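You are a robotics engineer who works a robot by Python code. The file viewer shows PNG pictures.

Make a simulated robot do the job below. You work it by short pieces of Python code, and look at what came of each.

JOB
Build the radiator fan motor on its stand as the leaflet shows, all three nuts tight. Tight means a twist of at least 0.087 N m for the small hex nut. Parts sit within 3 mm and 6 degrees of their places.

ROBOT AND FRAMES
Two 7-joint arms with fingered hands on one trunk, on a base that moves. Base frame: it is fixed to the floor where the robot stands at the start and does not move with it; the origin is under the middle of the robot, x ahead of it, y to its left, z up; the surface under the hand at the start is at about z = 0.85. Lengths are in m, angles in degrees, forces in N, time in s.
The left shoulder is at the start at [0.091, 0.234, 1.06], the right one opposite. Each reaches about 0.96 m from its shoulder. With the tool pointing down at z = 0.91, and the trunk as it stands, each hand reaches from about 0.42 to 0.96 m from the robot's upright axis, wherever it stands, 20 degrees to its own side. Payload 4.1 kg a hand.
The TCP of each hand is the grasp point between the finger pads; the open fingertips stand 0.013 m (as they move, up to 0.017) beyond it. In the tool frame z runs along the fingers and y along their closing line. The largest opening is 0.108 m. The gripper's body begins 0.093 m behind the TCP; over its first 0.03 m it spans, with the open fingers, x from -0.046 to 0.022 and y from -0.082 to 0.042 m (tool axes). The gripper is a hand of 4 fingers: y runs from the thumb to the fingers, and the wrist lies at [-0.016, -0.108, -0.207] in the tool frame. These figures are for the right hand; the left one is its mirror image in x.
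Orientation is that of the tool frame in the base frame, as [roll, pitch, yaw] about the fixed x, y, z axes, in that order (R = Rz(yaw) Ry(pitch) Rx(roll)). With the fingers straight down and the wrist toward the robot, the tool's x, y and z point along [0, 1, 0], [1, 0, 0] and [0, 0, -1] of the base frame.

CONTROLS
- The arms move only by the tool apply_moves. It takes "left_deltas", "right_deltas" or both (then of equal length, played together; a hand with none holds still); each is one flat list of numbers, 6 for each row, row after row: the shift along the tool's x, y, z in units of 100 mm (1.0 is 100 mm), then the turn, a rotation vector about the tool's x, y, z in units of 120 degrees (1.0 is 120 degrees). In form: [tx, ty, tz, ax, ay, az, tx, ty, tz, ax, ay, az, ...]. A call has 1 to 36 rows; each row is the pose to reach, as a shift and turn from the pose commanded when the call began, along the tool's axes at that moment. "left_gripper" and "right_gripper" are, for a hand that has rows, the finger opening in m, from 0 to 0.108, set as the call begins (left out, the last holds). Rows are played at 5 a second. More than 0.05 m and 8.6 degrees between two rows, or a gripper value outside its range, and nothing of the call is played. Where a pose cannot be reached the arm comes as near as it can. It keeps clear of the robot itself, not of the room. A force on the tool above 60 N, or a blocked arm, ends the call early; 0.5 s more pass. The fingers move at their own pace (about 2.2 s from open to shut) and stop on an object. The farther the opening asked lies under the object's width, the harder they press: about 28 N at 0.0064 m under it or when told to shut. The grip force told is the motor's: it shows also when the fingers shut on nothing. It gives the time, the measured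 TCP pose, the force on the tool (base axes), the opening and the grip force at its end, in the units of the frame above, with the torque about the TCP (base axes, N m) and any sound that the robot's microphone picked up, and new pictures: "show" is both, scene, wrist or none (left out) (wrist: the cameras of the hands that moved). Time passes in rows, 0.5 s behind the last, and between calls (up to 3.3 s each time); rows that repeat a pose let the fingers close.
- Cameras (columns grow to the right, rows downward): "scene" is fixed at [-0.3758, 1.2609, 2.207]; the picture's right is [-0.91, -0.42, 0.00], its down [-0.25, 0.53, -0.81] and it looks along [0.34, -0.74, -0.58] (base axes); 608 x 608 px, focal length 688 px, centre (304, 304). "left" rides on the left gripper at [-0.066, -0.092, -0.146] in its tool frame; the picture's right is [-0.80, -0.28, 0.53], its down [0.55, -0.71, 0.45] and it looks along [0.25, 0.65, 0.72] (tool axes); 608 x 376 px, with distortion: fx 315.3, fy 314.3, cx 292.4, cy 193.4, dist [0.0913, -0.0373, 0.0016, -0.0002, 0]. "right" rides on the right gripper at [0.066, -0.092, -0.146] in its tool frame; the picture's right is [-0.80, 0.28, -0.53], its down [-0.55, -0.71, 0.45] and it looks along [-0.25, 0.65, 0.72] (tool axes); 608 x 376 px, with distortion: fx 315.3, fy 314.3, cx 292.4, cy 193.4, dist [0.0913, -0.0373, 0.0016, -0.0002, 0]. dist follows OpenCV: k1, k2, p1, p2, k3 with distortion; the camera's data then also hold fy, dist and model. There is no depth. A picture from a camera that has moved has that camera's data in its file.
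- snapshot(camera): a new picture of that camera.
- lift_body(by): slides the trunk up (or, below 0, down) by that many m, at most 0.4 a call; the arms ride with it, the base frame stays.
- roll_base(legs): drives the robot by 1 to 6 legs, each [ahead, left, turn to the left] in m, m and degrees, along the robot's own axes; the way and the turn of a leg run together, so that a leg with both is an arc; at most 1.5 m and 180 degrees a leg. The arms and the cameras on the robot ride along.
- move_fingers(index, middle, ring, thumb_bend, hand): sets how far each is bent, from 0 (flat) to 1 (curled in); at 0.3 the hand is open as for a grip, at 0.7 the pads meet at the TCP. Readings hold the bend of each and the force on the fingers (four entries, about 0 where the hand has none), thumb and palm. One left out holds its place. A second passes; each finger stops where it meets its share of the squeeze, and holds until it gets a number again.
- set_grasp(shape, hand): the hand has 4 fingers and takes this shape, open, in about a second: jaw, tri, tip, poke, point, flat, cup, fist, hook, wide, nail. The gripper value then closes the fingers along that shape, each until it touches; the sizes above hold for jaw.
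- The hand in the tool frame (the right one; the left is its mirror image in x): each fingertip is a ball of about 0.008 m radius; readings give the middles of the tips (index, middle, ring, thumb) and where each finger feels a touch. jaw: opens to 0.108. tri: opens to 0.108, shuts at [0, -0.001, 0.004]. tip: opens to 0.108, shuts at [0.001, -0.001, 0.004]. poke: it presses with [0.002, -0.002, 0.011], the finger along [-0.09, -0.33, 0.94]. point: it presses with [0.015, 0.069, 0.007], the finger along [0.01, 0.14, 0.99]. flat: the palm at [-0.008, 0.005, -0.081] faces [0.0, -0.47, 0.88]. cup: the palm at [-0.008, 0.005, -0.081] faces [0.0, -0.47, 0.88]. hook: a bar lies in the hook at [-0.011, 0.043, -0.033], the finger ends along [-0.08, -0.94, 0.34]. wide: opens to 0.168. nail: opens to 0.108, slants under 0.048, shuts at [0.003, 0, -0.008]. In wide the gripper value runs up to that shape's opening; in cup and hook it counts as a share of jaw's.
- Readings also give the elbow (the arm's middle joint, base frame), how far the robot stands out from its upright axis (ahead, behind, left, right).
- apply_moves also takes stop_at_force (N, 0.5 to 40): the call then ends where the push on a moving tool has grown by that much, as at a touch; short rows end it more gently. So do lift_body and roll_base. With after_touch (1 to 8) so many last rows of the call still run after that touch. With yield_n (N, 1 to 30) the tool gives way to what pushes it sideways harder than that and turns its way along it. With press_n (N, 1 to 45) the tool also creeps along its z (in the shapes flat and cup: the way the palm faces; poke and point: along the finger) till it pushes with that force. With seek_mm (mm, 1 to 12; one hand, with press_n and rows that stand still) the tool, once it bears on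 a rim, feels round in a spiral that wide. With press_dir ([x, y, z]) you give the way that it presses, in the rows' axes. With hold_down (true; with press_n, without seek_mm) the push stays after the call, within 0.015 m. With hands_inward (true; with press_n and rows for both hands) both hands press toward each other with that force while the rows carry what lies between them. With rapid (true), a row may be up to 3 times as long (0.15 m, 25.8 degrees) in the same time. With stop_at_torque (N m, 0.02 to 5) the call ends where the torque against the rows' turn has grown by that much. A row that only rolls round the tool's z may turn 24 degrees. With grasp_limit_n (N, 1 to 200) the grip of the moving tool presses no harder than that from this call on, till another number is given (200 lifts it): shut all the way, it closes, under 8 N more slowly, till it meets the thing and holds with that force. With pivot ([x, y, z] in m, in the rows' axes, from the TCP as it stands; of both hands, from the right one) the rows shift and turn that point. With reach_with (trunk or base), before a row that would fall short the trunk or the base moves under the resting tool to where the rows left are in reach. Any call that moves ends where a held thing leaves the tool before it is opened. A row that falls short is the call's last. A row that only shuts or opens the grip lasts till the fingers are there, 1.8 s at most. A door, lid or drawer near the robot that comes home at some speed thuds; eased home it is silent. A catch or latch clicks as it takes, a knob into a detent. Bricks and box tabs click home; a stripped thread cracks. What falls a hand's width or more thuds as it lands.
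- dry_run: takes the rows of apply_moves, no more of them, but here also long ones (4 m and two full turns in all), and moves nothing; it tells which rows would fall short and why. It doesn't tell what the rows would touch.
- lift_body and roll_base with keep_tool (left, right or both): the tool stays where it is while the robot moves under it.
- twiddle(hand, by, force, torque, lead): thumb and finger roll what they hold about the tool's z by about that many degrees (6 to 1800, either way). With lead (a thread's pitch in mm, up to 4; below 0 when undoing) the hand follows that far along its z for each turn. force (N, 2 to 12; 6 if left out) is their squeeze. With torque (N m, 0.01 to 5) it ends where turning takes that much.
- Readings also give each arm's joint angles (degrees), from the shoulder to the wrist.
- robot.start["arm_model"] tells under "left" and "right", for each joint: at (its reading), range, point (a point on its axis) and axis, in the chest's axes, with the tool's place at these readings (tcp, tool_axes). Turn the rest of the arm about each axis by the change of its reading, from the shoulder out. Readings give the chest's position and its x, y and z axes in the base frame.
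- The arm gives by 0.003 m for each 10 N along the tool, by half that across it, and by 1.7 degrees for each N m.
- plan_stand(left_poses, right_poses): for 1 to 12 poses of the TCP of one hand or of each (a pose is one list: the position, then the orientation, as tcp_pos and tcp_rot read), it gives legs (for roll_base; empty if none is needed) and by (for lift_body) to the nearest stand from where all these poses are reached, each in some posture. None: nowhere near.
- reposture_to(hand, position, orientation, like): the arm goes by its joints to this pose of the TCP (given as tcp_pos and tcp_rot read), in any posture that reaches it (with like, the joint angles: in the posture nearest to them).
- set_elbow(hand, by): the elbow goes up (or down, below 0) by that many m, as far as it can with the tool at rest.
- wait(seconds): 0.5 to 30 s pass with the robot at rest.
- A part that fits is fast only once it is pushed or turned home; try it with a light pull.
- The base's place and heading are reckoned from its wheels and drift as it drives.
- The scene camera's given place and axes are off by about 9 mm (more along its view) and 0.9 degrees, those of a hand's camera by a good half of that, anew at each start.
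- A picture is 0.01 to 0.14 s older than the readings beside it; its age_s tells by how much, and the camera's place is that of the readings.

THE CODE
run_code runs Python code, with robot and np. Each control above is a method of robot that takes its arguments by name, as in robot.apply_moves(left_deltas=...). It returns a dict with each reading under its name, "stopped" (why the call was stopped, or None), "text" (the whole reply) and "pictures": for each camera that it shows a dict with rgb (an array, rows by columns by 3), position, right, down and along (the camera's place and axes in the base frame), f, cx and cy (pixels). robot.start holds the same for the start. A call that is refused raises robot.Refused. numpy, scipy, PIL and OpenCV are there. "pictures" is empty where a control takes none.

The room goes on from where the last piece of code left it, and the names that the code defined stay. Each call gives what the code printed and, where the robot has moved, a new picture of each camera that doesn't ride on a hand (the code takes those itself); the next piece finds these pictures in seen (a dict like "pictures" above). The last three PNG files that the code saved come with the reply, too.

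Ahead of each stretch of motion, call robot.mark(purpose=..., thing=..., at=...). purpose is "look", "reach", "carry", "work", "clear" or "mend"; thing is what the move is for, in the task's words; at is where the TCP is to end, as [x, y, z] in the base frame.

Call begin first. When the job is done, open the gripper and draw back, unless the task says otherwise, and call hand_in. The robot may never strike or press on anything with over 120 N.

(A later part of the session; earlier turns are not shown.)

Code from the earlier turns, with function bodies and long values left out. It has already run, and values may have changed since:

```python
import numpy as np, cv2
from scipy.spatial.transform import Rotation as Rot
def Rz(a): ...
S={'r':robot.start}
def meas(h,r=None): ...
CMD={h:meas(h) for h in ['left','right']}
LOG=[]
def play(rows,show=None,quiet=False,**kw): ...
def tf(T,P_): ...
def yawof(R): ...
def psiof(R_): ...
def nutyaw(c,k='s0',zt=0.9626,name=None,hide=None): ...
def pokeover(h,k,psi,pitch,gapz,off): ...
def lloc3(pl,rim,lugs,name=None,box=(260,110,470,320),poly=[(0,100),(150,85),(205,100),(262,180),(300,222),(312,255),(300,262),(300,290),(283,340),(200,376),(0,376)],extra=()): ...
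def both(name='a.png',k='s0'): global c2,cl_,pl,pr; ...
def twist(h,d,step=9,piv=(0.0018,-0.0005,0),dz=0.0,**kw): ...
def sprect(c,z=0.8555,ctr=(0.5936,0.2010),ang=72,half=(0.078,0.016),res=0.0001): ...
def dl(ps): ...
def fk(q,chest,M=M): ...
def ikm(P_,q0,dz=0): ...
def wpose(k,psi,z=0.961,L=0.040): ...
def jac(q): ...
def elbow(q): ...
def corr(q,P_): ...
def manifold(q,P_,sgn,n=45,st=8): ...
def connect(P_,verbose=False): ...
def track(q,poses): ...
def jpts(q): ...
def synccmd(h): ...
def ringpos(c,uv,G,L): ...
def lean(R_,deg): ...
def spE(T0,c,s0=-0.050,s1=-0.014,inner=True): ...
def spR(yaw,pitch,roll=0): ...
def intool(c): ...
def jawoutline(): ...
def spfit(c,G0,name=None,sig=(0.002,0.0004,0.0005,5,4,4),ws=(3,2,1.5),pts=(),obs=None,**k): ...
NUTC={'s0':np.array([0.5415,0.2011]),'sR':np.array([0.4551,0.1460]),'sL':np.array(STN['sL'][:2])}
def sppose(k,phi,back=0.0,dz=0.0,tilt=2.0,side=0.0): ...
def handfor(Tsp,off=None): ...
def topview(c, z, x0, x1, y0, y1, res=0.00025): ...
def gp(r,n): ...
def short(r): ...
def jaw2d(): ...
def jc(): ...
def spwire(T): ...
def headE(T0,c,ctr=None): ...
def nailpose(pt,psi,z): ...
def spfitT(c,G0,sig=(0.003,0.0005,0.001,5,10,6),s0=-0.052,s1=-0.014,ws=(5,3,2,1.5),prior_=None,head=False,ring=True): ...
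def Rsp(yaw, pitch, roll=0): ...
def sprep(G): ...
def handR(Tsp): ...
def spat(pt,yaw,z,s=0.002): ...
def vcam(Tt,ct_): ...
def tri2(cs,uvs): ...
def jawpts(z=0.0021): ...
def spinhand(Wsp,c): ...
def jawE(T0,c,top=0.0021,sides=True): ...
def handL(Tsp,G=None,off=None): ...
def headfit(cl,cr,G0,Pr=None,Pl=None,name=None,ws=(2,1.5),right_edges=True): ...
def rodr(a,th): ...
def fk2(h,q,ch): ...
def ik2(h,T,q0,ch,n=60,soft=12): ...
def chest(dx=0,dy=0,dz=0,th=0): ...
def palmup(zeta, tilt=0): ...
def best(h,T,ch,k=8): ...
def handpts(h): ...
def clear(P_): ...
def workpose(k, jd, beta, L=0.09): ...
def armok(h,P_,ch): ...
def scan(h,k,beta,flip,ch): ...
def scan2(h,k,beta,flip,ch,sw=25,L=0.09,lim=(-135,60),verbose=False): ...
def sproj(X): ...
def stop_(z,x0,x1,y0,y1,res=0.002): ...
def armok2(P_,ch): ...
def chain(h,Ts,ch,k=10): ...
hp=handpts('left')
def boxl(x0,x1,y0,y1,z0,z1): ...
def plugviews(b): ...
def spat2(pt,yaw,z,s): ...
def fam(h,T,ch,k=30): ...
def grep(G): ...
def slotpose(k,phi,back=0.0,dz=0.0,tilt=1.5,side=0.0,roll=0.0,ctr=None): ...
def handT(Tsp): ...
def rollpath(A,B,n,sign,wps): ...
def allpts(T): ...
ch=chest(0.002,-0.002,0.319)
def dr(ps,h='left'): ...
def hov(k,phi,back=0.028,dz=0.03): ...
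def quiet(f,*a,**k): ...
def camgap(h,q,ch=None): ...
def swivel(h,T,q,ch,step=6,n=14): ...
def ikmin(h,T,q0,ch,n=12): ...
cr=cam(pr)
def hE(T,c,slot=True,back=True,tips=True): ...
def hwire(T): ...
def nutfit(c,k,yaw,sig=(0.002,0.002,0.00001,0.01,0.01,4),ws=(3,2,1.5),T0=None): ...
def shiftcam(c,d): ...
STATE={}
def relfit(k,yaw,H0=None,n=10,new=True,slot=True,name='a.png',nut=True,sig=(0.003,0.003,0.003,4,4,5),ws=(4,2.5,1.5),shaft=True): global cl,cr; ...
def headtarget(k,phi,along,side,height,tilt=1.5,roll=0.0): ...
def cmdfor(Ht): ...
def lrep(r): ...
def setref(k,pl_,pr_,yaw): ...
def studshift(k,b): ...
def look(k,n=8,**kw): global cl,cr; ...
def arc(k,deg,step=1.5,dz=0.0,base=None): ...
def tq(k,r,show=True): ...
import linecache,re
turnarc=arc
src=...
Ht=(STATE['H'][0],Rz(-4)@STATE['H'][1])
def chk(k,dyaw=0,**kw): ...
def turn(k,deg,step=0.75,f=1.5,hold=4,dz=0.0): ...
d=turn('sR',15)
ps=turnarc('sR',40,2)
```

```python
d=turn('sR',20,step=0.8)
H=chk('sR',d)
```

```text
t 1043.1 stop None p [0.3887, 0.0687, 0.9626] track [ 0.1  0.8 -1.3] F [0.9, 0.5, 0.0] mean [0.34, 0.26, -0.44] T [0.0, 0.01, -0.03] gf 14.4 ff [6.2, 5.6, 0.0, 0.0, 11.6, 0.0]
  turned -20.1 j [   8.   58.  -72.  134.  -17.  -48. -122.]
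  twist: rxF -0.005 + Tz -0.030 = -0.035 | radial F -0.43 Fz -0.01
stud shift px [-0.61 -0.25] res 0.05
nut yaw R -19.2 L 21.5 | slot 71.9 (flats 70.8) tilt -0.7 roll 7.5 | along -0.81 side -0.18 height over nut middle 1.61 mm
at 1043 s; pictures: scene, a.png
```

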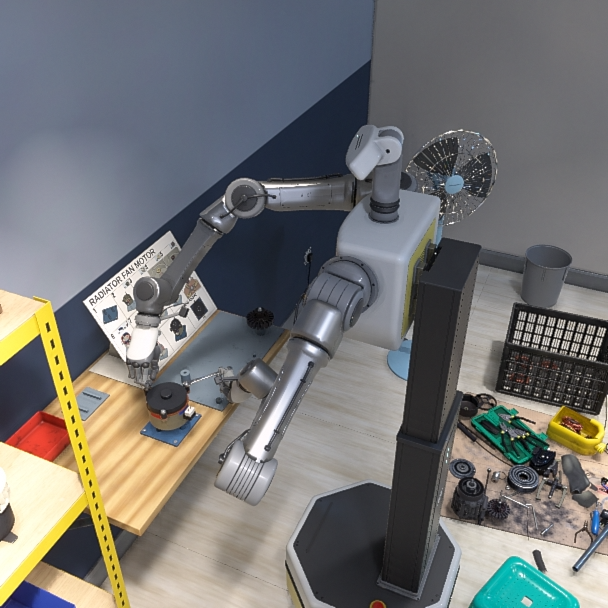

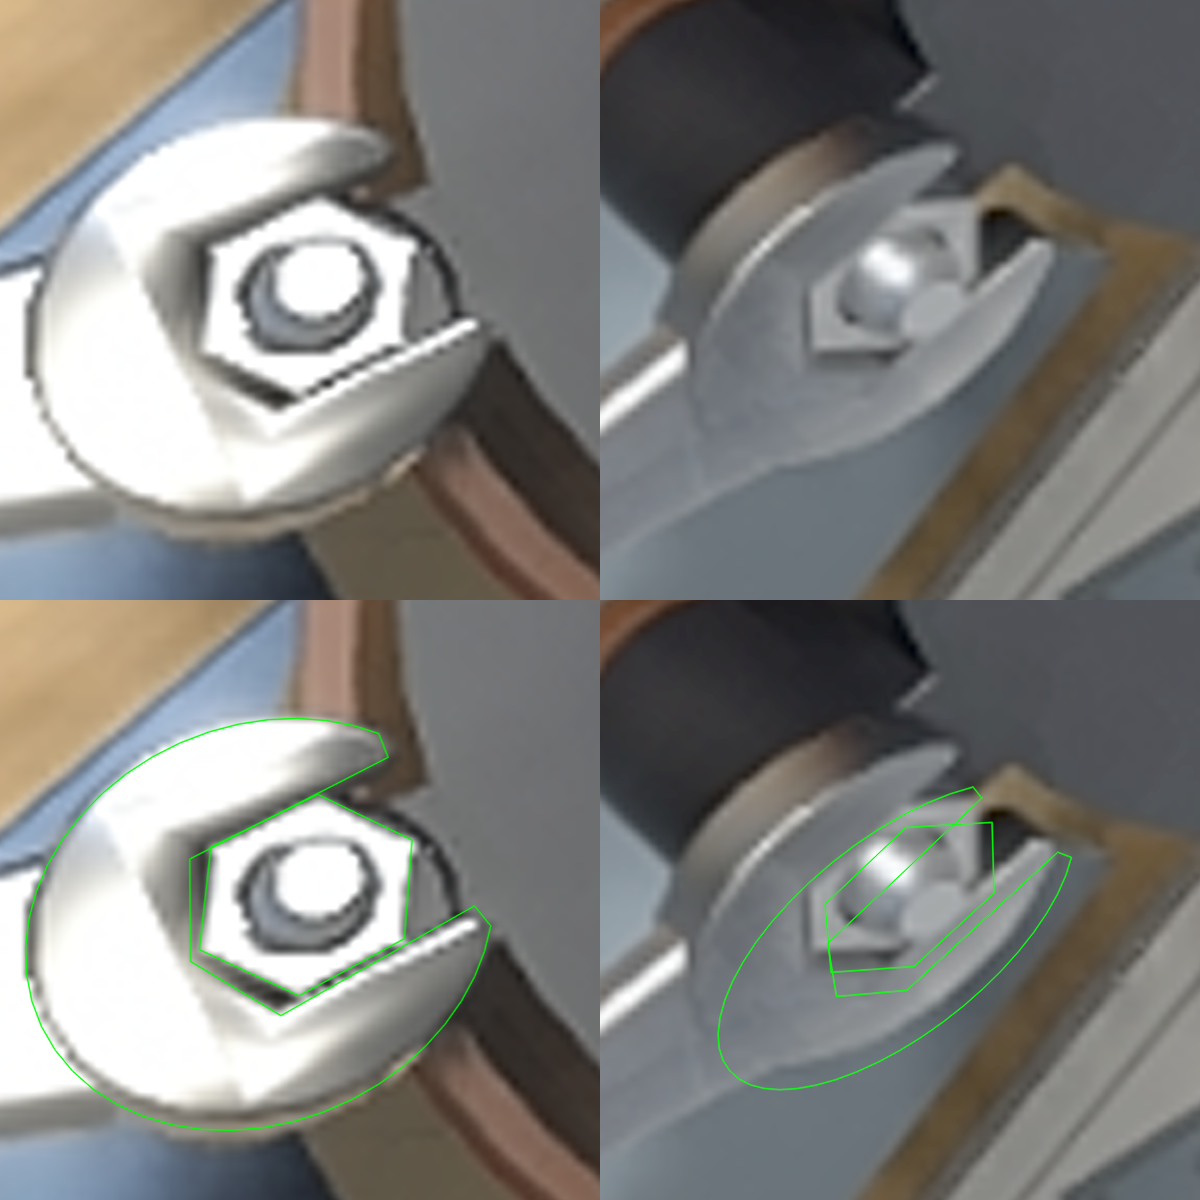

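```python
for a_ in (20,30,40,50,60,70): print(a_,dr(turnarc('sR',a_,2)))
print([ (j['range']) for j in robot.start['arm_model']['left']['joints']] if 'joints' in robot.start['arm_model']['left'] else robot.start['arm_model']['left'])
```

```text
20 every row is in reach
30 every row is in reach
40 every row is in reach
50 every row is in reach
60 every row is in reach
70 every row is in reach
{'at': [77.27, 63.31, -25.98, 113.12, 75.52, -110.95, 56.01], 'range': [[-66.0, 170.0], [-23.0, 147.0], [-147.0, 147.0], [2.0, 144.0], [-164.0, 164.0], [-115.0, 115.0], [-172.0, 172.0]], 'point': [[0.0657, 0.1658, 0.0006], [0.0869, 0.2344, 0.0168], [0.1645, 0.3186, 0.0248], [0.3615, 0.4986, 0.0651], [0.4082, 0.4316, 0.1391], [0.4955, 0.2942, 0.3069], [0.5289, 0.2942, 0.2632]], 'axis': [[0.0012, -0.9554, -0.2954], [0.2166, -0.2882, 0.9328], [-0.6758, -0.7338, -0.0698], [0.5385, -0.4268, -0.7266], [-0.1975, 0.7743, -0.6012], [-0.6585, -0.5591, -0.5037], [-0.6075, -0.0001, 0.7943]], 'slides': [False, False, False, False, False, False, False], 'tcp': [0.6052, 0.278, 0.1007], 'tool_axes': [[0.0, 1.0, 0.0001], [1.0, 0.0, 0.0072], [0.0072, 0.0001, -1.0]]}
at 1043 s; pictures: scene
```

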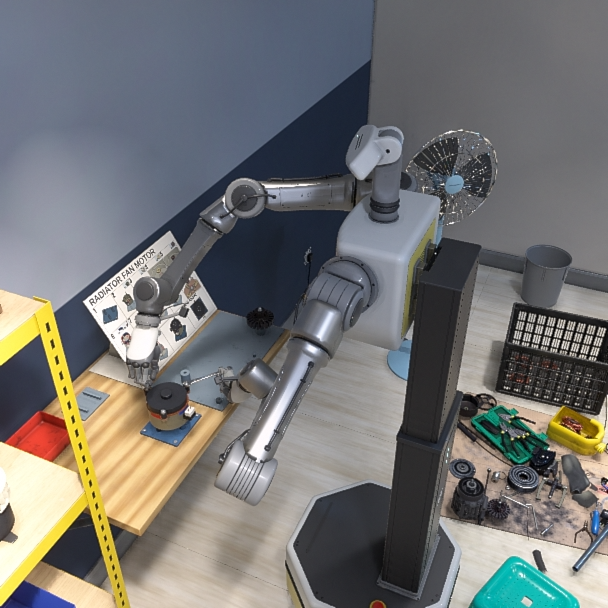

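```python
def chkpath(ps,every=5):
    q=np.array(S['r']['left_joint angles'],float)
    for i,T in enumerate(ps):
        q,m,P_=ikmin('left',T,q,ch)
        if i%every==every-1 or i==len(ps)-1: print(i,T[0].round(3),'q',q.round(),'marg %.0f'%m,'hand %.3f'%clear(tf(T,hp)),'arm %.3f'%armok2(P_,ch),'elbow',P_[3].round(2),'camgap %.3f'%camgap('left',q,ch))
chkpath(turnarc('sR',70,2))
```

```text
4 [0.376 0.081 0.964] q [  11.   66.  -73.  133.  -13.  -34. -126.] marg 11 hand 0.057 arm 0.152 elbow [0.09 0.5  1.19] camgap 0.104
9 [0.366 0.095 0.964] q [  15.   73.  -77.  130.   -9.  -21. -131.] marg 14 hand 0.044 arm 0.161 elbow [0.1  0.52 1.23] camgap 0.104
14 [0.358 0.112 0.964] q [  23.   78.  -85.  127.   -5.   -9. -138.] marg 17 hand 0.032 arm 0.158 elbow [0.13 0.53 1.28] camgap 0.104
19 [0.354 0.129 0.964] q [  37.   81.  -99.  123.   -3.    4. -142.] marg 21 hand 0.021 arm 0.155 elbow [0.16 0.53 1.31] camgap 0.104
24 [0.353 0.147 0.964] q [  49.   81. -111.  116.   -7.   16. -142.] marg 28 hand 0.010 arm 0.143 elbow [0.19 0.52 1.34] camgap 0.104
29 [0.354 0.164 0.964] q [  57.   79. -118.  108.  -12.   28. -141.] marg 29 hand 0.003 arm 0.116 elbow [0.21 0.51 1.35] camgap 0.104
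34 [0.359 0.182 0.964] q [  62.   76. -121.  100.  -16.   40. -142.] marg 26 hand -0.006 arm 0.092 elbow [0.24 0.5  1.36] camgap 0.104
at 1043 s; pictures: none, as the robot has not moved
```

```python
d=turn('sR',24,step=0.8)
H=chk('sR',d)
```

```text
t 1050.4 stop None p [0.3613, 0.1018, 0.9634] track [-1.3  0.1 -0.5] F [-0.4, 0.0, -0.1] mean [-0.28, -0.05, -0.32] T [0.01, -0.02, -0.03] gf 14.2 ff [5.8, 4.8, 0.0, 0.0, 10.7, 0.1]
  turned -24.0 j [  18.   75.  -80.  130.   -9.  -17. -132.]
  twist: rxF -0.021 + Tz -0.030 = -0.051 | radial F 0.32 Fz 0.11
stud shift px [-0.39 -0.24] res 0.05
nut yaw R -43.2 L 21.5 | slot 53.4 (flats 46.8) tilt -2.2 roll 2.7 | along -1.94 side -0.25 height over nut middle 1.67 mm
at 1050 s; pictures: scene, a.png
```

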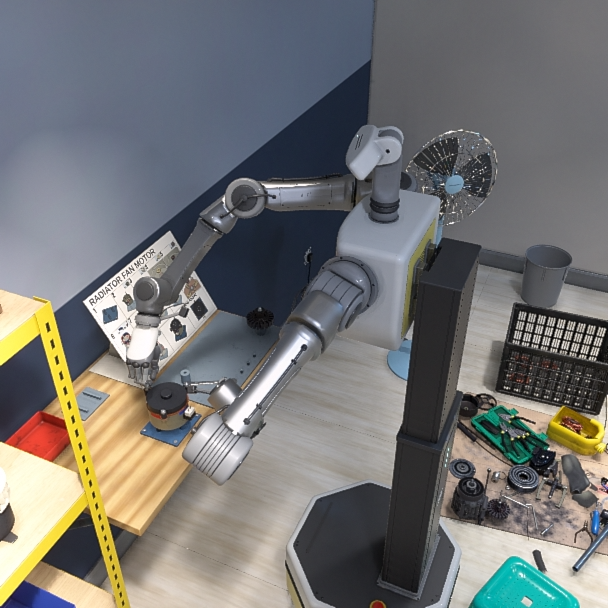

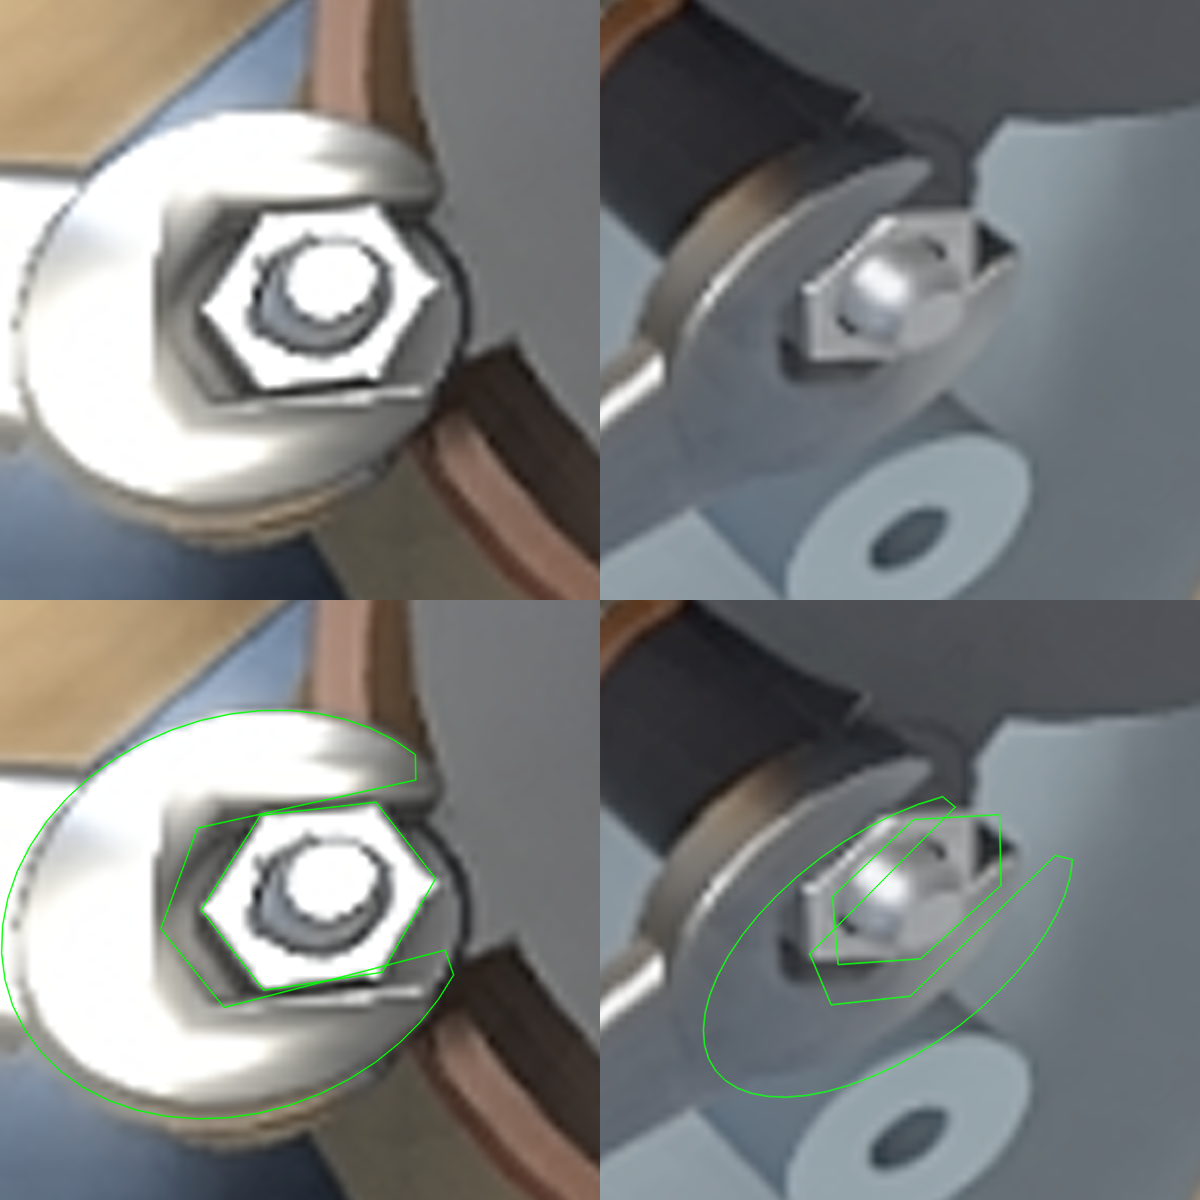

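```python
for i,r in enumerate(LOG):
    t=r.get('text','')
    if 'roll' in t and ('fingers rolled' in t or 'rolled' in t):
        L=[l for l in t.split('\n') if 'roll' in l or 'sound' in l.lower()]
        h='right'
        print(i,'t %.0f'%r['time_s'],r['right_tcp_pos'],r['left_tcp_pos'],r['stopped'],L)
print([ (i,round(r['time_s']),[l for l in r['text'].split('\n') if 'heard' in l.lower() or 'sound' in l.lower() or 'microphone' in l.lower()]) for i,r in enumerate(LOG) if any(w in r.get('text','').lower() for w in ('heard','sound','microphone','crack'))])
print(S['r']['text'])
```

```text
176 t 408 [0.4548, 0.2549, 0.9662] [0.4624, 0.3734, 1.0611] the grip shut on nothing ['fingers rolled: 60.0']
[(18, 62, ['heard: snap'])]
time_s: 1050.4
left_tcp_pos: [0.3613, 0.1018, 0.9634]
left_tcp_rot: [-95.9, 1.5, -151.9]
left_force: [-0.4, 0.0, -0.1]
left_mean force: [-0.28, -0.05, -0.32]
left_wrist_torque: [0.01, -0.02, -0.03]
left_opening: 0.0011
left_gripper_force: 14.2
left_shape: tri
left_bend: [0.7, 0.7, 1.0, 0.7]
left_finger forces: [5.8, 4.8, 0.0, 0.0, 10.7, 0.1]
left_fingertips: [[-0.0098, 0.0067, 0.0036], [0.0102, 0.0064, 0.0037], [0.0266, -0.0037, -0.0707], [-0.0012, -0.0089, 0.0033]]
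left_touch: [[-0.0098, 0.0019, 0.0027], [0.0101, 0.0014, 0.0037], -, [-0.0011, -0.0019, 0.0042]]
left_joint angles: [17.9, 75.1, -80.2, 129.7, -9.2, -16.9, -132.5]
left_elbow: [0.1112, 0.5271, 1.2498]
right_tcp_pos: [0.5218, 0.2032, 0.9921]
right_tcp_rot: [179.7, -0.4, -169.9]
right_force: [-0.2, -0.2, 0.1]
right_mean force: [-0.01, 0.05, -0.12]
right_wrist_torque: [0.02, -0.03, 0.02]
right_opening: 0.0054
right_gripper_force: 0.0
right_shape: nail
right_bend: [0.73, 0.93, 0.95, 0.3]
right_finger forces: [0.1, 0.1, 0.1, 0.0, 0.0, 0.0]
right_fingertips: [[0.0034, 0.0098, -0.0067], [-0.0088, -0.0037, -0.0509], [-0.0271, -0.0066, -0.06], [0.0018, -0.0116, -0.009]]
right_joint angles: [100.0, -2.6, -133.4, 57.8, 19.6, 29.2, 84.9]
right_elbow: [0.4046, -0.1481, 1.3829]
left joints allow a turn about the tool's z of: [200.0, -360.0]
trunk travel left (down, up): [-0.873, 0.067]
robot x, y, heading: [-0.0406, -0.0697, 0.1]
stands out: [0.649, 0.289, 0.672, 0.318]
chest position: [-0.0361, -0.0685, 1.3658]
chest axes: [[1.0, -0.0009, -0.0035], [0.0008, 1.0, -0.0025], [0.0035, 0.0025, 1.0]]
at 1050 s; pictures: none, as the robot has not moved
```

```python
for i,r in enumerate(LOG):
    for h in ('right','left'):
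        p=np.array(r[h+'_tcp_pos'])
        for k in NUTC:
            if np.linalg.norm(p[:2]-NUTC[k])<0.008 and p[2]<0.985:
                print(i,'t %.0f'%r['time_s'],h[0],k,'z %.4f'%p[2],'psi %.0f'%psiof(meas(h,r)[1]),r[h+'_shape'],'gf',r[h+'_gripper_force'],'Tz',r[h+'_wrist_torque'][2],'Fz',r[h+'_force'][2],(r['stopped'] or '')[:40])
```

```text
29 r sL z 0.9612 psi -15 nail gf 4.4 Tz 0.01 Fz 5.9 
183 t 433 r sL z 0.9612 psi 105 nail gf 0.1 Tz 0.03 Fz -0.1 
184 t 436 r sL z 0.9619 psi -15 nail gf 4.8 Tz -0.01 Fz 5.3 
185 t 440 r sL z 0.9598 psi 105 nail gf 0.0 Tz -0.02 Fz 0.7 
186 t 444 r sL z 0.9629 psi -15 nail gf 6.4 Tz 0.05 Fz 3.1 
187 t 448 r sL z 0.9607 psi 105 nail gf 0.1 Tz 0.0 Fz -0.4 
188 t 451 r sL z 0.9600 psi -15 nail gf 6.4 Tz 0.0 Fz 0.2 
189 t 454 r sL z 0.9594 psi 105 nail gf 0.0 Tz 0.02 Fz -0.7 
190 t 457 r sL z 0.9589 psi -15 nail gf 4.7 Tz 0.03 Fz 4.5 
191 t 460 r sL z 0.9597 psi 105 nail gf 0.0 Tz 0.01 Fz 0.1 
192 t 464 r sL z 0.9603 psi -15 nail gf 5.2 Tz 0.0 Fz 4.0 
193 t 468 r sL z 0.9603 psi 105 nail gf 0.1 Tz 0.02 Fz 1.3 
194 t 472 r sL z 0.9603 psi -15 nail gf 5.4 Tz 0.01 Fz 3.7 
195 t 475 r sL z 0.9602 psi 105 nail gf 0.1 Tz -0.04 Fz -0.8 
196 t 476 r sL z 0.9834 psi 105 nail gf 0.1 Tz -0.01 Fz 0.2 
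197 t 477 r sL z 0.9832 psi 105 tip gf 0.1 Tz 0.04 Fz 0.1 
198 t 482 r sL z 0.9767 psi 105 tip gf 0.1 Tz 0.01 Fz 0.0 
199 t 483 r sL z 0.9710 psi 105 tip gf 0.1 Tz -0.03 Fz 4.1 
200 t 486 r sL z 0.9722 psi -15 tip gf 4.3 Tz 0.0 Fz 6.0 
201 t 490 r sL z 0.9715 psi 105 tip gf 0.0 Tz 0.01 Fz -0.2 
202 t 492 r sL z 0.9696 psi 47 tip gf 0.0 Tz -0.19 Fz 22.7 
205 t 499 r sL z 0.9613 psi 105 nail gf 0.0 Tz -0.02 Fz 0.3 
206 t 501 r sL z 0.9622 psi 105 nail gf 4.0 Tz 0.0 Fz 1.4 
207 t 504 r sL z 0.9626 psi -15 nail gf 6.1 Tz 0.02 Fz 7.4 
208 t 508 r sL z 0.9601 psi 105 nail gf 0.1 Tz -0.02 Fz 0.7 
209 t 509 r sL z 0.9608 psi 105 nail gf 9.4 Tz 0.03 Fz 4.9 
210 t 511 r sL z 0.9594 psi 75 nail gf 9.6 Tz 0.02 Fz 4.5 
211 t 512 r sL z 0.9591 psi 45 nail gf 9.8 Tz -0.02 Fz 5.7 
212 t 515 r sL z 0.9590 psi -15 nail gf 9.8 Tz 0.02 Fz 6.8 
213 t 519 r sL z 0.9594 psi 105 nail gf 0.1 Tz 0.0 Fz 1.0 
214 t 520 r sL z 0.9594 psi 97 nail gf 3.3 Tz 0.01 Fz 1.8 
215 t 522 r sL z 0.9594 psi 37 nail gf 3.1 Tz 0.03 Fz 2.2 
216 t 525 r sL z 0.9608 psi -10 nail gf 3.2 Tz 0.01 Fz 2.5 
217 t 528 r sL z 0.9584 psi 105 nail gf 0.2 Tz 0.01 Fz 0.4 
218 t 532 r sL z 0.9609 psi 5 nail gf 2.6 Tz 0.03 Fz 2.4 
219 t 535 r sL z 0.9590 psi 105 nail gf 0.0 Tz 0.02 Fz -0.1 
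222 t 540 r sL z 0.9718 psi 34 tip gf 0.0 Tz -0.02 Fz 0.0 
223 t 541 r sL z 0.9670 psi 34 tip gf 0.0 Tz -0.01 Fz -0.4 
224 t 542 r sL z 0.9724 psi 34 tip gf 5.1 Tz -0.01 Fz 14.6 
225 t 544 r sL z 0.9666 psi 34 tip gf 0.1 Tz -0.01 Fz 0.1 
226 t 544 r sL z 0.9705 psi 34 tip gf 3.8 Tz 0.06 Fz 19.2 
234 t 560 r sR z 0.9724 psi 45 nail gf 3.2 Tz -0.01 Fz -0.1 
235 t 561 r sR z 0.9688 psi 45 nail gf 2.8 Tz 0.01 Fz -1.0 
236 t 561 r sR z 0.9701 psi 45 nail gf 2.8 Tz 0.0 Fz 0.8 
237 t 563 r sR z 0.9648 psi 45 nail gf 2.7 Tz -0.02 Fz 1.0 
238 t 566 r sR z 0.9625 psi 160 nail gf 0.1 Tz 0.0 Fz -0.5 
239 t 571 r sR z 0.9615 psi -20 nail gf 3.9 Tz 0.03 Fz 5.4 
240 t 575 r sR z 0.9601 psi 160 nail gf 0.1 Tz 0.02 Fz -0.1 
241 t 580 r sR z 0.9644 psi -20 nail gf 3.0 Tz -0.01 Fz 3.4 
242 t 584 r sR z 0.9610 psi 160 nail gf 0.1 Tz -0.01 Fz 0.9 
243 t 588 r sR z 0.9616 psi -20 nail gf 3.3 Tz 0.01 Fz 4.4 
244 t 593 r sR z 0.9607 psi 160 nail gf 0.1 Tz -0.02 Fz -0.5 
245 t 598 r sR z 0.9639 psi -20 nail gf 3.3 Tz 0.0 Fz 5.3 
246 t 602 r sR z 0.9591 psi 160 nail gf 0.1 Tz 0.0 Fz 0.0 
247 t 607 r sR z 0.9613 psi -20 nail gf 3.4 Tz 0.03 Fz 5.0 
248 t 611 r sR z 0.9596 psi 160 nail gf 0.1 Tz 0.01 Fz -0.2 
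249 t 616 r sR z 0.9605 psi -20 nail gf 3.8 Tz 0.02 Fz 4.2 
250 t 620 r sR z 0.9604 psi 160 nail gf 0.0 Tz 0.01 Fz 0.6 
251 t 624 r sR z 0.9595 psi -20 nail gf 3.5 Tz 0.03 Fz 0.7 
252 t 628 r sR z 0.9600 psi 160 nail gf 0.1 Tz -0.03 Fz -0.2 
253 t 633 r sR z 0.9606 psi -20 nail gf 2.5 Tz 0.01 Fz 2.2 
254 t 637 r sR z 0.9590 psi 160 nail gf 0.0 Tz -0.01 Fz -0.6 
255 t 641 r sR z 0.9595 psi 30 nail gf 3.7 Tz -0.01 Fz 2.9 
256 t 643 r sR z 0.9615 psi 30 nail gf 0.2 Tz 0.01 Fz -0.1 
262 t 656 r s0 z 0.9748 psi 52 nail gf 3.5 Tz 0.02 Fz 0.0 
263 t 657 r s0 z 0.9702 psi 52 nail gf 3.4 Tz 0.0 Fz 0.8 
264 t 658 r s0 z 0.9704 psi 52 nail gf 4.1 Tz 0.02 Fz 0.4 
304 t 729 r s0 z 0.9744 psi 56 nail gf 2.4 Tz 0.02 Fz -0.5 
305 t 730 r s0 z 0.9731 psi 56 nail gf 1.3 Tz -0.03 Fz -0.5 
306 t 730 r s0 z 0.9708 psi 56 nail gf 1.9 Tz 0.0 Fz -0.5 
307 t 732 r s0 z 0.9663 psi 56 nail gf 1.9 Tz -0.02 Fz 1.3 
308 t 733 r s0 z 0.9662 psi 56 nail gf 2.0 Tz -0.03 Fz 2.1 
309 t 735 r s0 z 0.9642 psi 56 nail gf 0.0 Tz -0.01 Fz 0.4 
310 t 737 r s0 z 0.9617 psi 111 nail gf 0.1 Tz -0.02 Fz -0.1 
311 t 740 r s0 z 0.9631 psi -7 nail gf 2.7 Tz 0.05 Fz 5.6 
312 t 744 r s0 z 0.9620 psi 113 nail gf 0.1 Tz 0.01 Fz -0.4 
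313 t 748 r s0 z 0.9633 psi -2 nail gf 2.6 Tz 0.0 Fz 2.5 
314 t 751 r s0 z 0.9623 psi 118 nail gf 0.1 Tz 0.01 Fz -0.6 
315 t 755 r s0 z 0.9650 psi -2 nail gf 3.4 Tz 0.01 Fz 4.2 
316 t 759 r s0 z 0.9636 psi 118 nail gf 0.1 Tz -0.03 Fz 0.2 
317 t 762 r s0 z 0.9642 psi -12 nail gf 3.1 Tz 0.0 Fz 6.0 
318 t 767 r s0 z 0.9625 psi 126 nail gf 0.0 Tz 0.01 Fz -0.5 
319 t 771 r s0 z 0.9632 psi -12 nail gf 3.4 Tz 0.0 Fz 4.8 
320 t 776 r s0 z 0.9626 psi 126 nail gf 0.1 Tz 0.0 Fz 1.0 
321 t 780 r s0 z 0.9626 psi -12 nail gf 2.9 Tz 0.0 Fz 3.2 
322 t 784 r s0 z 0.9631 psi 126 nail gf 0.1 Tz 0.0 Fz -0.2 
323 t 788 r s0 z 0.9612 psi -12 nail gf 3.1 Tz 0.0 Fz 2.0 
324 t 791 r s0 z 0.9615 psi 126 nail gf 0.0 Tz 0.01 Fz -0.9 
325 t 796 r s0 z 0.9607 psi -12 nail gf 3.2 Tz 0.01 Fz 1.0 
326 t 800 r s0 z 0.9616 psi 126 nail gf 0.0 Tz -0.01 Fz -0.4 
327 t 803 r s0 z 0.9607 psi -12 nail gf 3.1 Tz -0.02 Fz 3.4 
328 t 807 r s0 z 0.9605 psi 120 nail gf 0.1 Tz -0.04 Fz 0.9 
329 t 811 r s0 z 0.9601 psi -12 nail gf 3.0 Tz 0.05 Fz 3.0 
330 t 816 r s0 z 0.9603 psi 120 nail gf 0.1 Tz 0.0 Fz -0.5 
331 t 819 r s0 z 0.9616 psi -6 nail gf 3.5 Tz -0.02 Fz 5.1 
332 t 824 r s0 z 0.9592 psi 122 nail gf 0.1 Tz -0.03 Fz 0.4 
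333 t 827 r s0 z 0.9605 psi -6 nail gf 2.8 Tz -0.02 Fz 0.1 
334 t 831 r s0 z 0.9604 psi 122 nail gf 0.1 Tz -0.02 Fz -0.3 
335 t 834 r s0 z 0.9601 psi 28 nail gf 3.1 Tz 0.03 Fz 2.9 
336 t 836 r s0 z 0.9599 psi 28 nail gf 0.0 Tz -0.04 Fz 0.3 
337 t 838 r s0 z 0.9600 psi 104 nail gf 0.1 Tz -0.02 Fz 0.7 
338 t 841 r s0 z 0.9599 psi 4 nail gf 3.1 Tz 0.06 Fz 2.8 
339 t 843 r s0 z 0.9596 psi 4 nail gf 0.0 Tz 0.01 Fz 0.2 
340 t 845 r s0 z 0.9600 psi 122 nail gf 0.1 Tz -0.03 Fz 0.8 
341 t 849 r s0 z 0.9585 psi 28 nail gf 3.2 Tz 0.03 Fz 0.6 
342 t 852 r s0 z 0.9604 psi 28 nail gf 0.0 Tz -0.02 Fz 0.4 
345 t 858 r s0 z 0.9754 psi 110 tip gf 0.1 Tz -0.01 Fz -0.5 
346 t 858 r s0 z 0.9700 psi 110 tip gf 0.1 Tz 0.02 Fz -0.4 
347 t 859 r s0 z 0.9712 psi 110 tip gf 3.9 Tz -0.02 Fz 1.9 
348 t 862 r s0 z 0.9679 psi 110 tip gf 0.1 Tz 0.0 Fz -0.6 
349 t 862 r s0 z 0.9718 psi 110 tip gf 2.3 Tz 0.05 Fz 3.3 
350 t 863 r s0 z 0.9684 psi 110 tip gf 5.4 Tz -0.02 Fz 2.8 
351 t 865 r s0 z 0.9681 psi 110 tip gf 4.2 Tz 0.01 Fz 5.5 
354 t 873 r s0 z 0.9742 psi 110 tip gf 0.0 Tz 0.0 Fz -0.6 
355 t 874 r s0 z 0.9756 psi 110 tip gf 0.1 Tz 0.02 Fz -0.1 
356 t 875 r s0 z 0.9689 psi 110 tip gf 0.0 Tz 0.01 Fz -0.8 
357 t 877 r s0 z 0.9722 psi 110 tip gf 0.0 Tz 0.01 Fz 0.2 stopped in row 1 (right hand): the held 
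358 t 878 r s0 z 0.9674 psi 110 tip gf 0.0 Tz 0.02 Fz 2.1 
359 t 884 r s0 z 0.9651 psi 110 tip gf 0.0 Tz -0.02 Fz 5.0 
360 t 886 r s0 z 0.9715 psi 110 tip gf 0.0 Tz -0.04 Fz 0.4 
361 t 888 r s0 z 0.9774 psi 110 tip gf 6.7 Tz 0.03 Fz 10.2 
362 t 890 r s0 z 0.9792 psi 110 tip gf 7.1 Tz 0.0 Fz 0.3 
362 t 890 l sL z 0.9783 psi -30 poke gf 0.0 Tz 0.01 Fz -0.4 
363 t 893 r s0 z 0.9708 psi 110 tip gf 0.0 Tz -0.02 Fz 0.1 
363 t 893 l sL z 0.9750 psi -30 poke gf 0.0 Tz 0.01 Fz 9.7 
364 t 894 r s0 z 0.9719 psi 110 tip gf 5.3 Tz -0.01 Fz 2.6 
364 t 894 l sL z 0.9750 psi -30 poke gf 0.0 Tz 0.0 Fz 9.0 
365 t 895 r s0 z 0.9712 psi 110 tip gf 4.6 Tz -0.05 Fz 5.7 
365 t 895 l sL z 0.9750 psi -30 poke gf 0.0 Tz 0.02 Fz 8.6 
366 t 896 r s0 z 0.9709 psi 110 tip gf 5.9 Tz 0.0 Fz 7.3 
366 t 896 l sL z 0.9750 psi -30 poke gf 0.1 Tz 0.01 Fz 8.4 
367 t 897 r s0 z 0.9713 psi 74 tip gf 4.9 Tz 0.03 Fz 6.8 
367 t 897 l sL z 0.9725 psi -30 poke gf 0.0 Tz 0.01 Fz 1.9
at 1050 s; pictures: none, as the robot has not moved
```

```python
d=turn('sR',19,step=0.7,f=0.9)
STATE['H']=headtarget('sR',46.8,-0.0015,0,0.0)
H=chk('sR',d,shaft=False)
```

```text
CMD reset to measured
  CMD corrected by [-0.7 -0.2 -1.2]
t 1052.0 stop stopped in row 5 (left hand): the force on the tool changed by as much as was asked; the commanded pose now lies on the row's line, as far along as the tool got p [0.3616, 0.1053, 0.9645] track [0.7 0.2 1.2] F [0.9, 0.0, -0.4] mean None T [0.01, 0.01, 0.0] gf 13.9 ff [6.5, 4.9, 0.1, 0.0, 11.0, 0.0]
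  turned -2.2 j [  20.   76.  -82.  129.   -9.  -14. -134.]
  twist: rxF 0.023 + Tz 0.000 = 0.023 | radial F -0.77 Fz 0.03
stud shift px [-0.66 -0.27] res 0.04
nut yaw R -45.4 L 21.5 | slot 37.2 (flats 44.6) tilt 6.3 roll -6.9 | along -0.92 side 0.06 height over nut middle -0.30 mm
at 1052 s; pictures: scene, a.png
```

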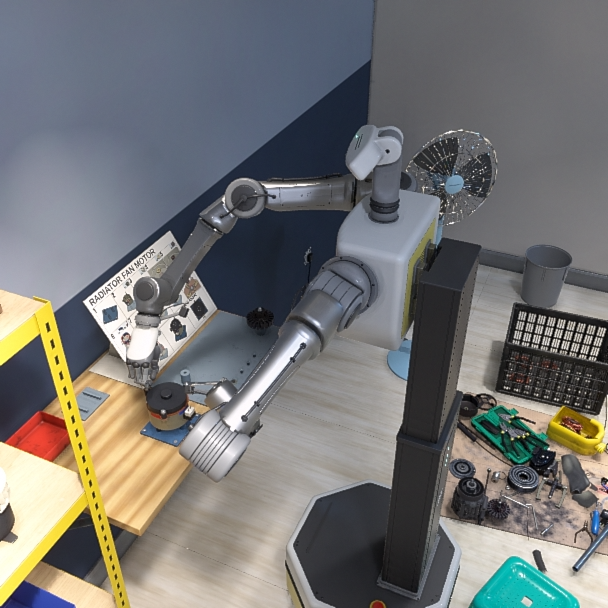

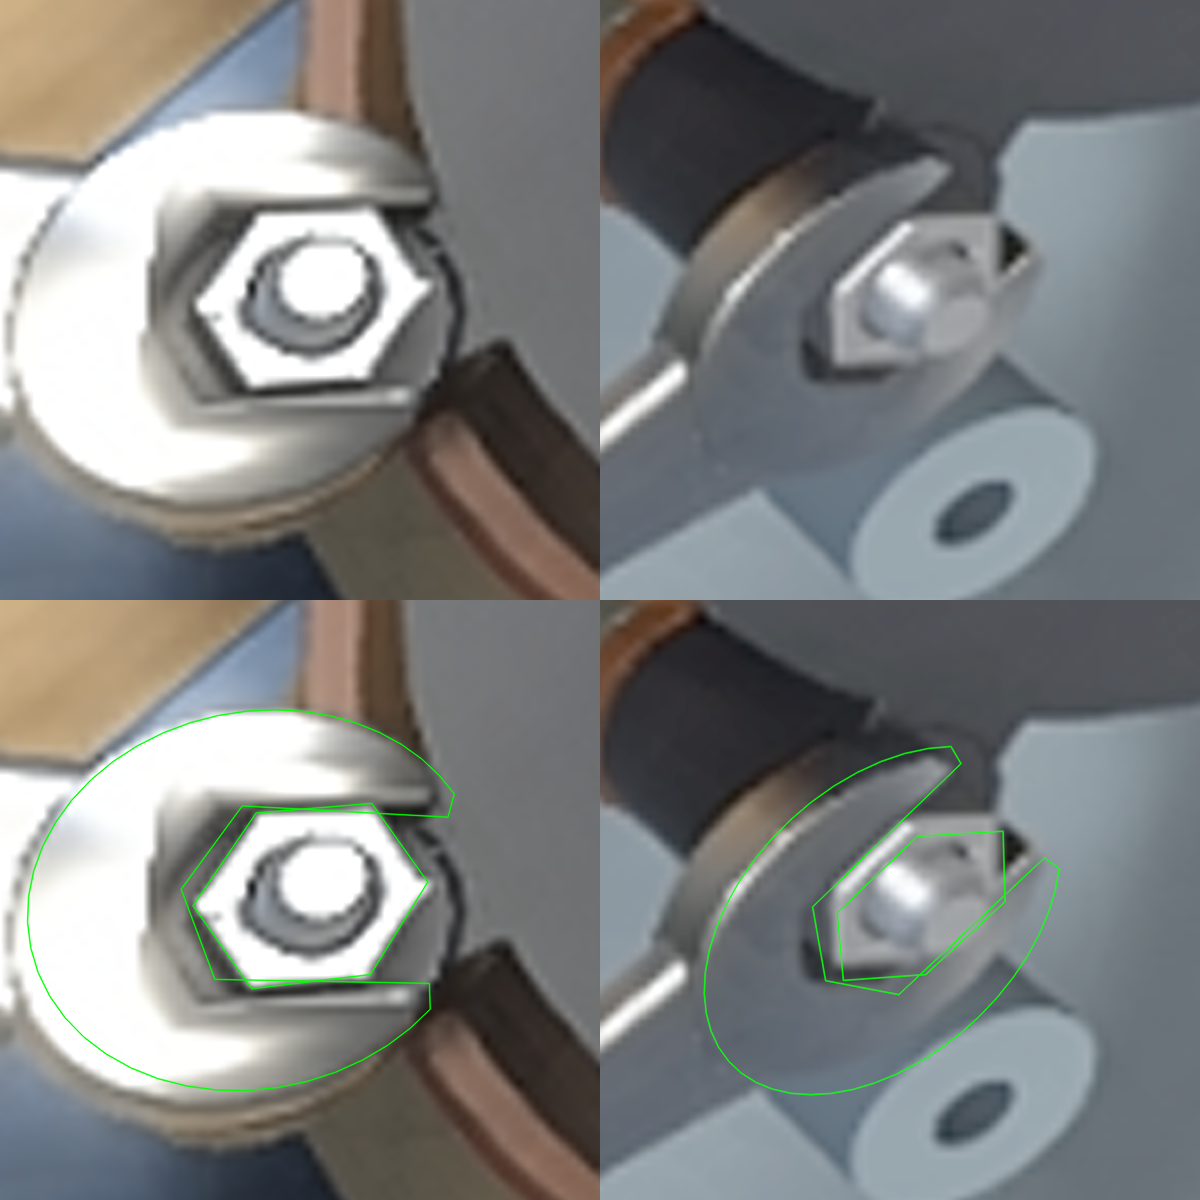

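```python
d=turn('sR',17,step=0.7,f=1.5,hold=8)
STATE['H']=headtarget('sR',44.6,-0.0015,0,0.0)
H=chk('sR',d,shaft=False)
```

```text
t 1059.1 stop None p [0.3536, 0.1357, 0.9638] track [0.6 1.2 0.5] F [0.0, 1.4, -1.5] mean [-0.25, 0.22, -0.12] T [-0.02, 0.0, 0.02] gf 14.3 ff [6.2, 4.8, 0.0, 0.0, 10.7, 0.1]
  turned -17.7 j [  40.   81. -102.  120.   -8.    8. -139.]
  twist: rxF -0.036 + Tz 0.020 = -0.016 | radial F 0.32 Fz 0.31
stud shift px [-0.68 -0.16] res 0.04
nut yaw R -63.1 L 21.5 | slot 34.2 (flats 26.9) tilt -1.6 roll 3.1 | along -2.03 side 0.48 height over nut middle -0.10 mm
at 1059 s; pictures: scene, a.png
```

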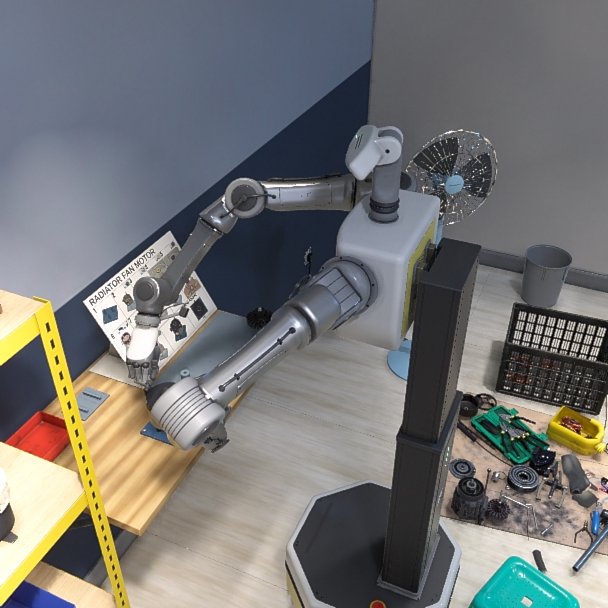

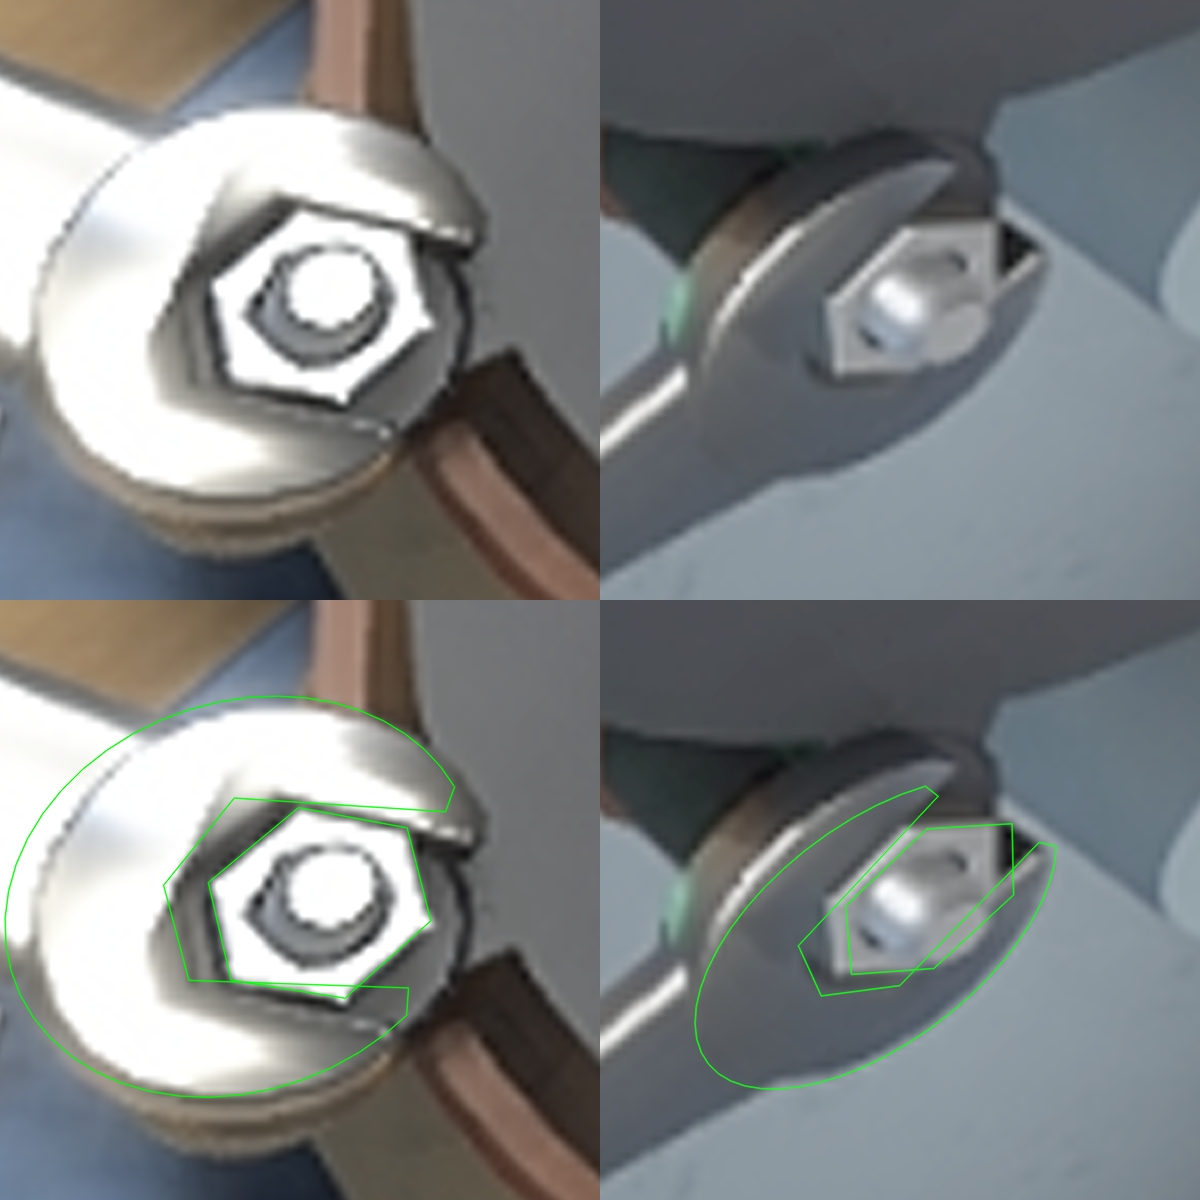

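```python
def avgft(n=10,h='left'):
    F=[];T=[]
    for i in range(n):
        r=robot.wait(seconds=0.5); F.append(r[h+'_mean force']); T.append(r[h+'_wrist_torque'])
    S['r']=r; LOG.append(r); F=np.array(F); T=np.array(T)
    print('F',F.mean(0).round(2),'+-',(F.std(0)/np.sqrt(n)).round(2),'T',T.mean(0).round(3),'+-',(T.std(0)/np.sqrt(n)).round(3)); return F.mean(0),T.mean(0)
F,T=avgft(8); rr=np.array(S['r']['left_tcp_pos'])-np.r_[NUTC['sR'],0.96]; print('twist',T[2]+np.cross(rr,F)[2])
print(S['r']['text'][:600])
```

```text
F [-0.44  0.02 -0.22] +- [0.14 0.09 0.07] T [-0.006  0.006  0.018] +- [0.007 0.009 0.008]
twist 0.011357250000000001
time_s: 1063.3
left_tcp_pos: [0.3536, 0.1357, 0.9638]
left_tcp_rot: [-95.8, 1.9, -171.7]
left_force: [-0.7, 0.1, -0.5]
left_mean force: [-0.3, 0.19, -0.28]
left_wrist_torque: [0.02, 0.03, 0.0]
left_opening: 0.0
left_gripper_force: 14.1
left_shape: tri
left_bend: [0.7, 0.7, 1.0, 0.7]
left_finger forces: [6.0, 5.2, 0.0, 0.1, 10.9, 0.0]
left_fingertips: [[-0.0098, 0.0066, 0.0039], [0.0085, 0.0067, 0.0036], [0.0266, -0.0037, -0.0707], [-0.0006, -0.0073, 0.0025]]
left_touch: [[-0.01, 0.0025, 0.0042], [0.0088, 0.0007, 0.0043], -, [-0.0011, -0.0022, 0.0047]]
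left_joint angles: [40.2, 81.3, -101.9, 12
at 1063 s; pictures: scene
```

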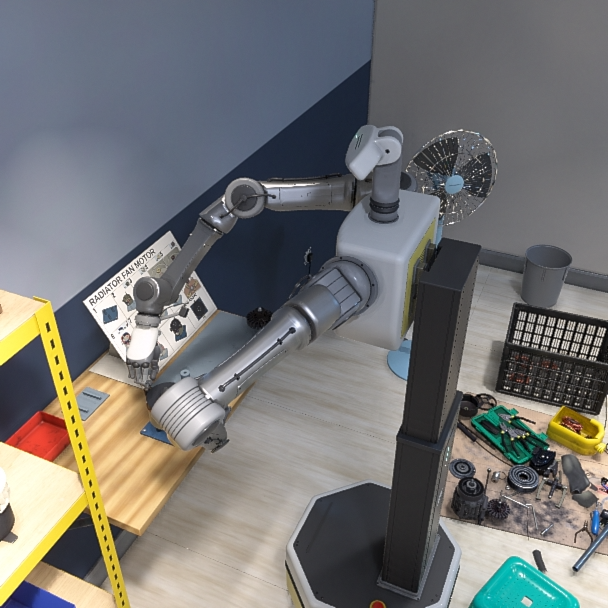

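```python
up=(CMD['left'][0]+[0,0,0.011],CMD['left'][1])
for a_ in (63,90,100,110,123):
    ps=[up]+turnarc('sR',-a_,6,base=up); print(a_,dr(ps))
ps=[up]+turnarc('sR',-123,3,base=up); chkpath(ps,4)
NR=nutfit(cr,'sR',-63.1,T0=STATE['NR','sR']); print(NR[0],yawof(NR[1]))
```

```text
63 every row is in reach
90 every row is in reach
100 every row is in reach
110 every row is in reach
123 every row is in reach
3 [0.356 0.119 0.974] q [  30.   81.  -92.  127.   -6.   -3. -137.] marg 17 hand 0.028 arm 0.165 elbow [0.14 0.53 1.3 ] camgap 0.104
7 [0.364 0.099 0.974] q [  18.   75.  -80.  131.  -10.  -19. -130.] marg 13 hand 0.042 arm 0.168 elbow [0.11 0.53 1.25] camgap 0.104
11 [0.376 0.081 0.974] q [  13.   68.  -75.  134.  -14.  -35. -124.] marg 10 hand 0.057 arm 0.150 elbow [0.1  0.51 1.2 ] camgap 0.104
15 [0.391 0.066 0.974] q [  11.   58.  -73.  135.  -17.  -51. -119.] marg 9 hand 0.073 arm 0.116 elbow [0.1  0.47 1.14] camgap 0.103
19 [0.409 0.054 0.974] q [  10.   48.  -72.  133.  -20.  -66. -115.] marg 11 hand 0.076 arm 0.099 elbow [0.1  0.43 1.09] camgap 0.098
23 [0.429 0.047 0.974] q [  11.   38.  -70.  130.  -22.  -78. -112.] marg 14 hand 0.076 arm 0.094 elbow [0.11 0.38 1.05] camgap 0.088
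27 [0.451 0.043 0.974] q [  12.   29.  -68.  124.  -24.  -88. -108.] marg 20 hand 0.076 arm 0.102 elbow [0.13 0.32 1.03] camgap 0.077
31 [0.472 0.045 0.974] q [  14.   21.  -64.  117.  -26.  -96. -104.] marg 19 hand 0.065 arm 0.114 elbow [0.14 0.27 1.01] camgap 0.066
35 [0.493 0.05  0.974] q [  16.   14.  -60.  109.  -27. -102.  -99.] marg 13 hand 0.055 arm 0.094 elbow [0.16 0.23 1.01] camgap 0.054
39 [0.512 0.06  0.974] q [  19.    9.  -56.  101.  -27. -107.  -94.] marg 8 hand 0.045 arm 0.076 elbow [0.18 0.19 1.01] camgap 0.043
41 [0.52  0.067 0.974] q [  21.    6.  -53.   96.  -28. -109.  -91.] marg 6 hand 0.039 arm 0.070 elbow [0.19 0.18 1.01] camgap 0.038
[0.45397291 0.14577395 0.96239983] -65.61697751811883
at 1063 s; pictures: scene
```

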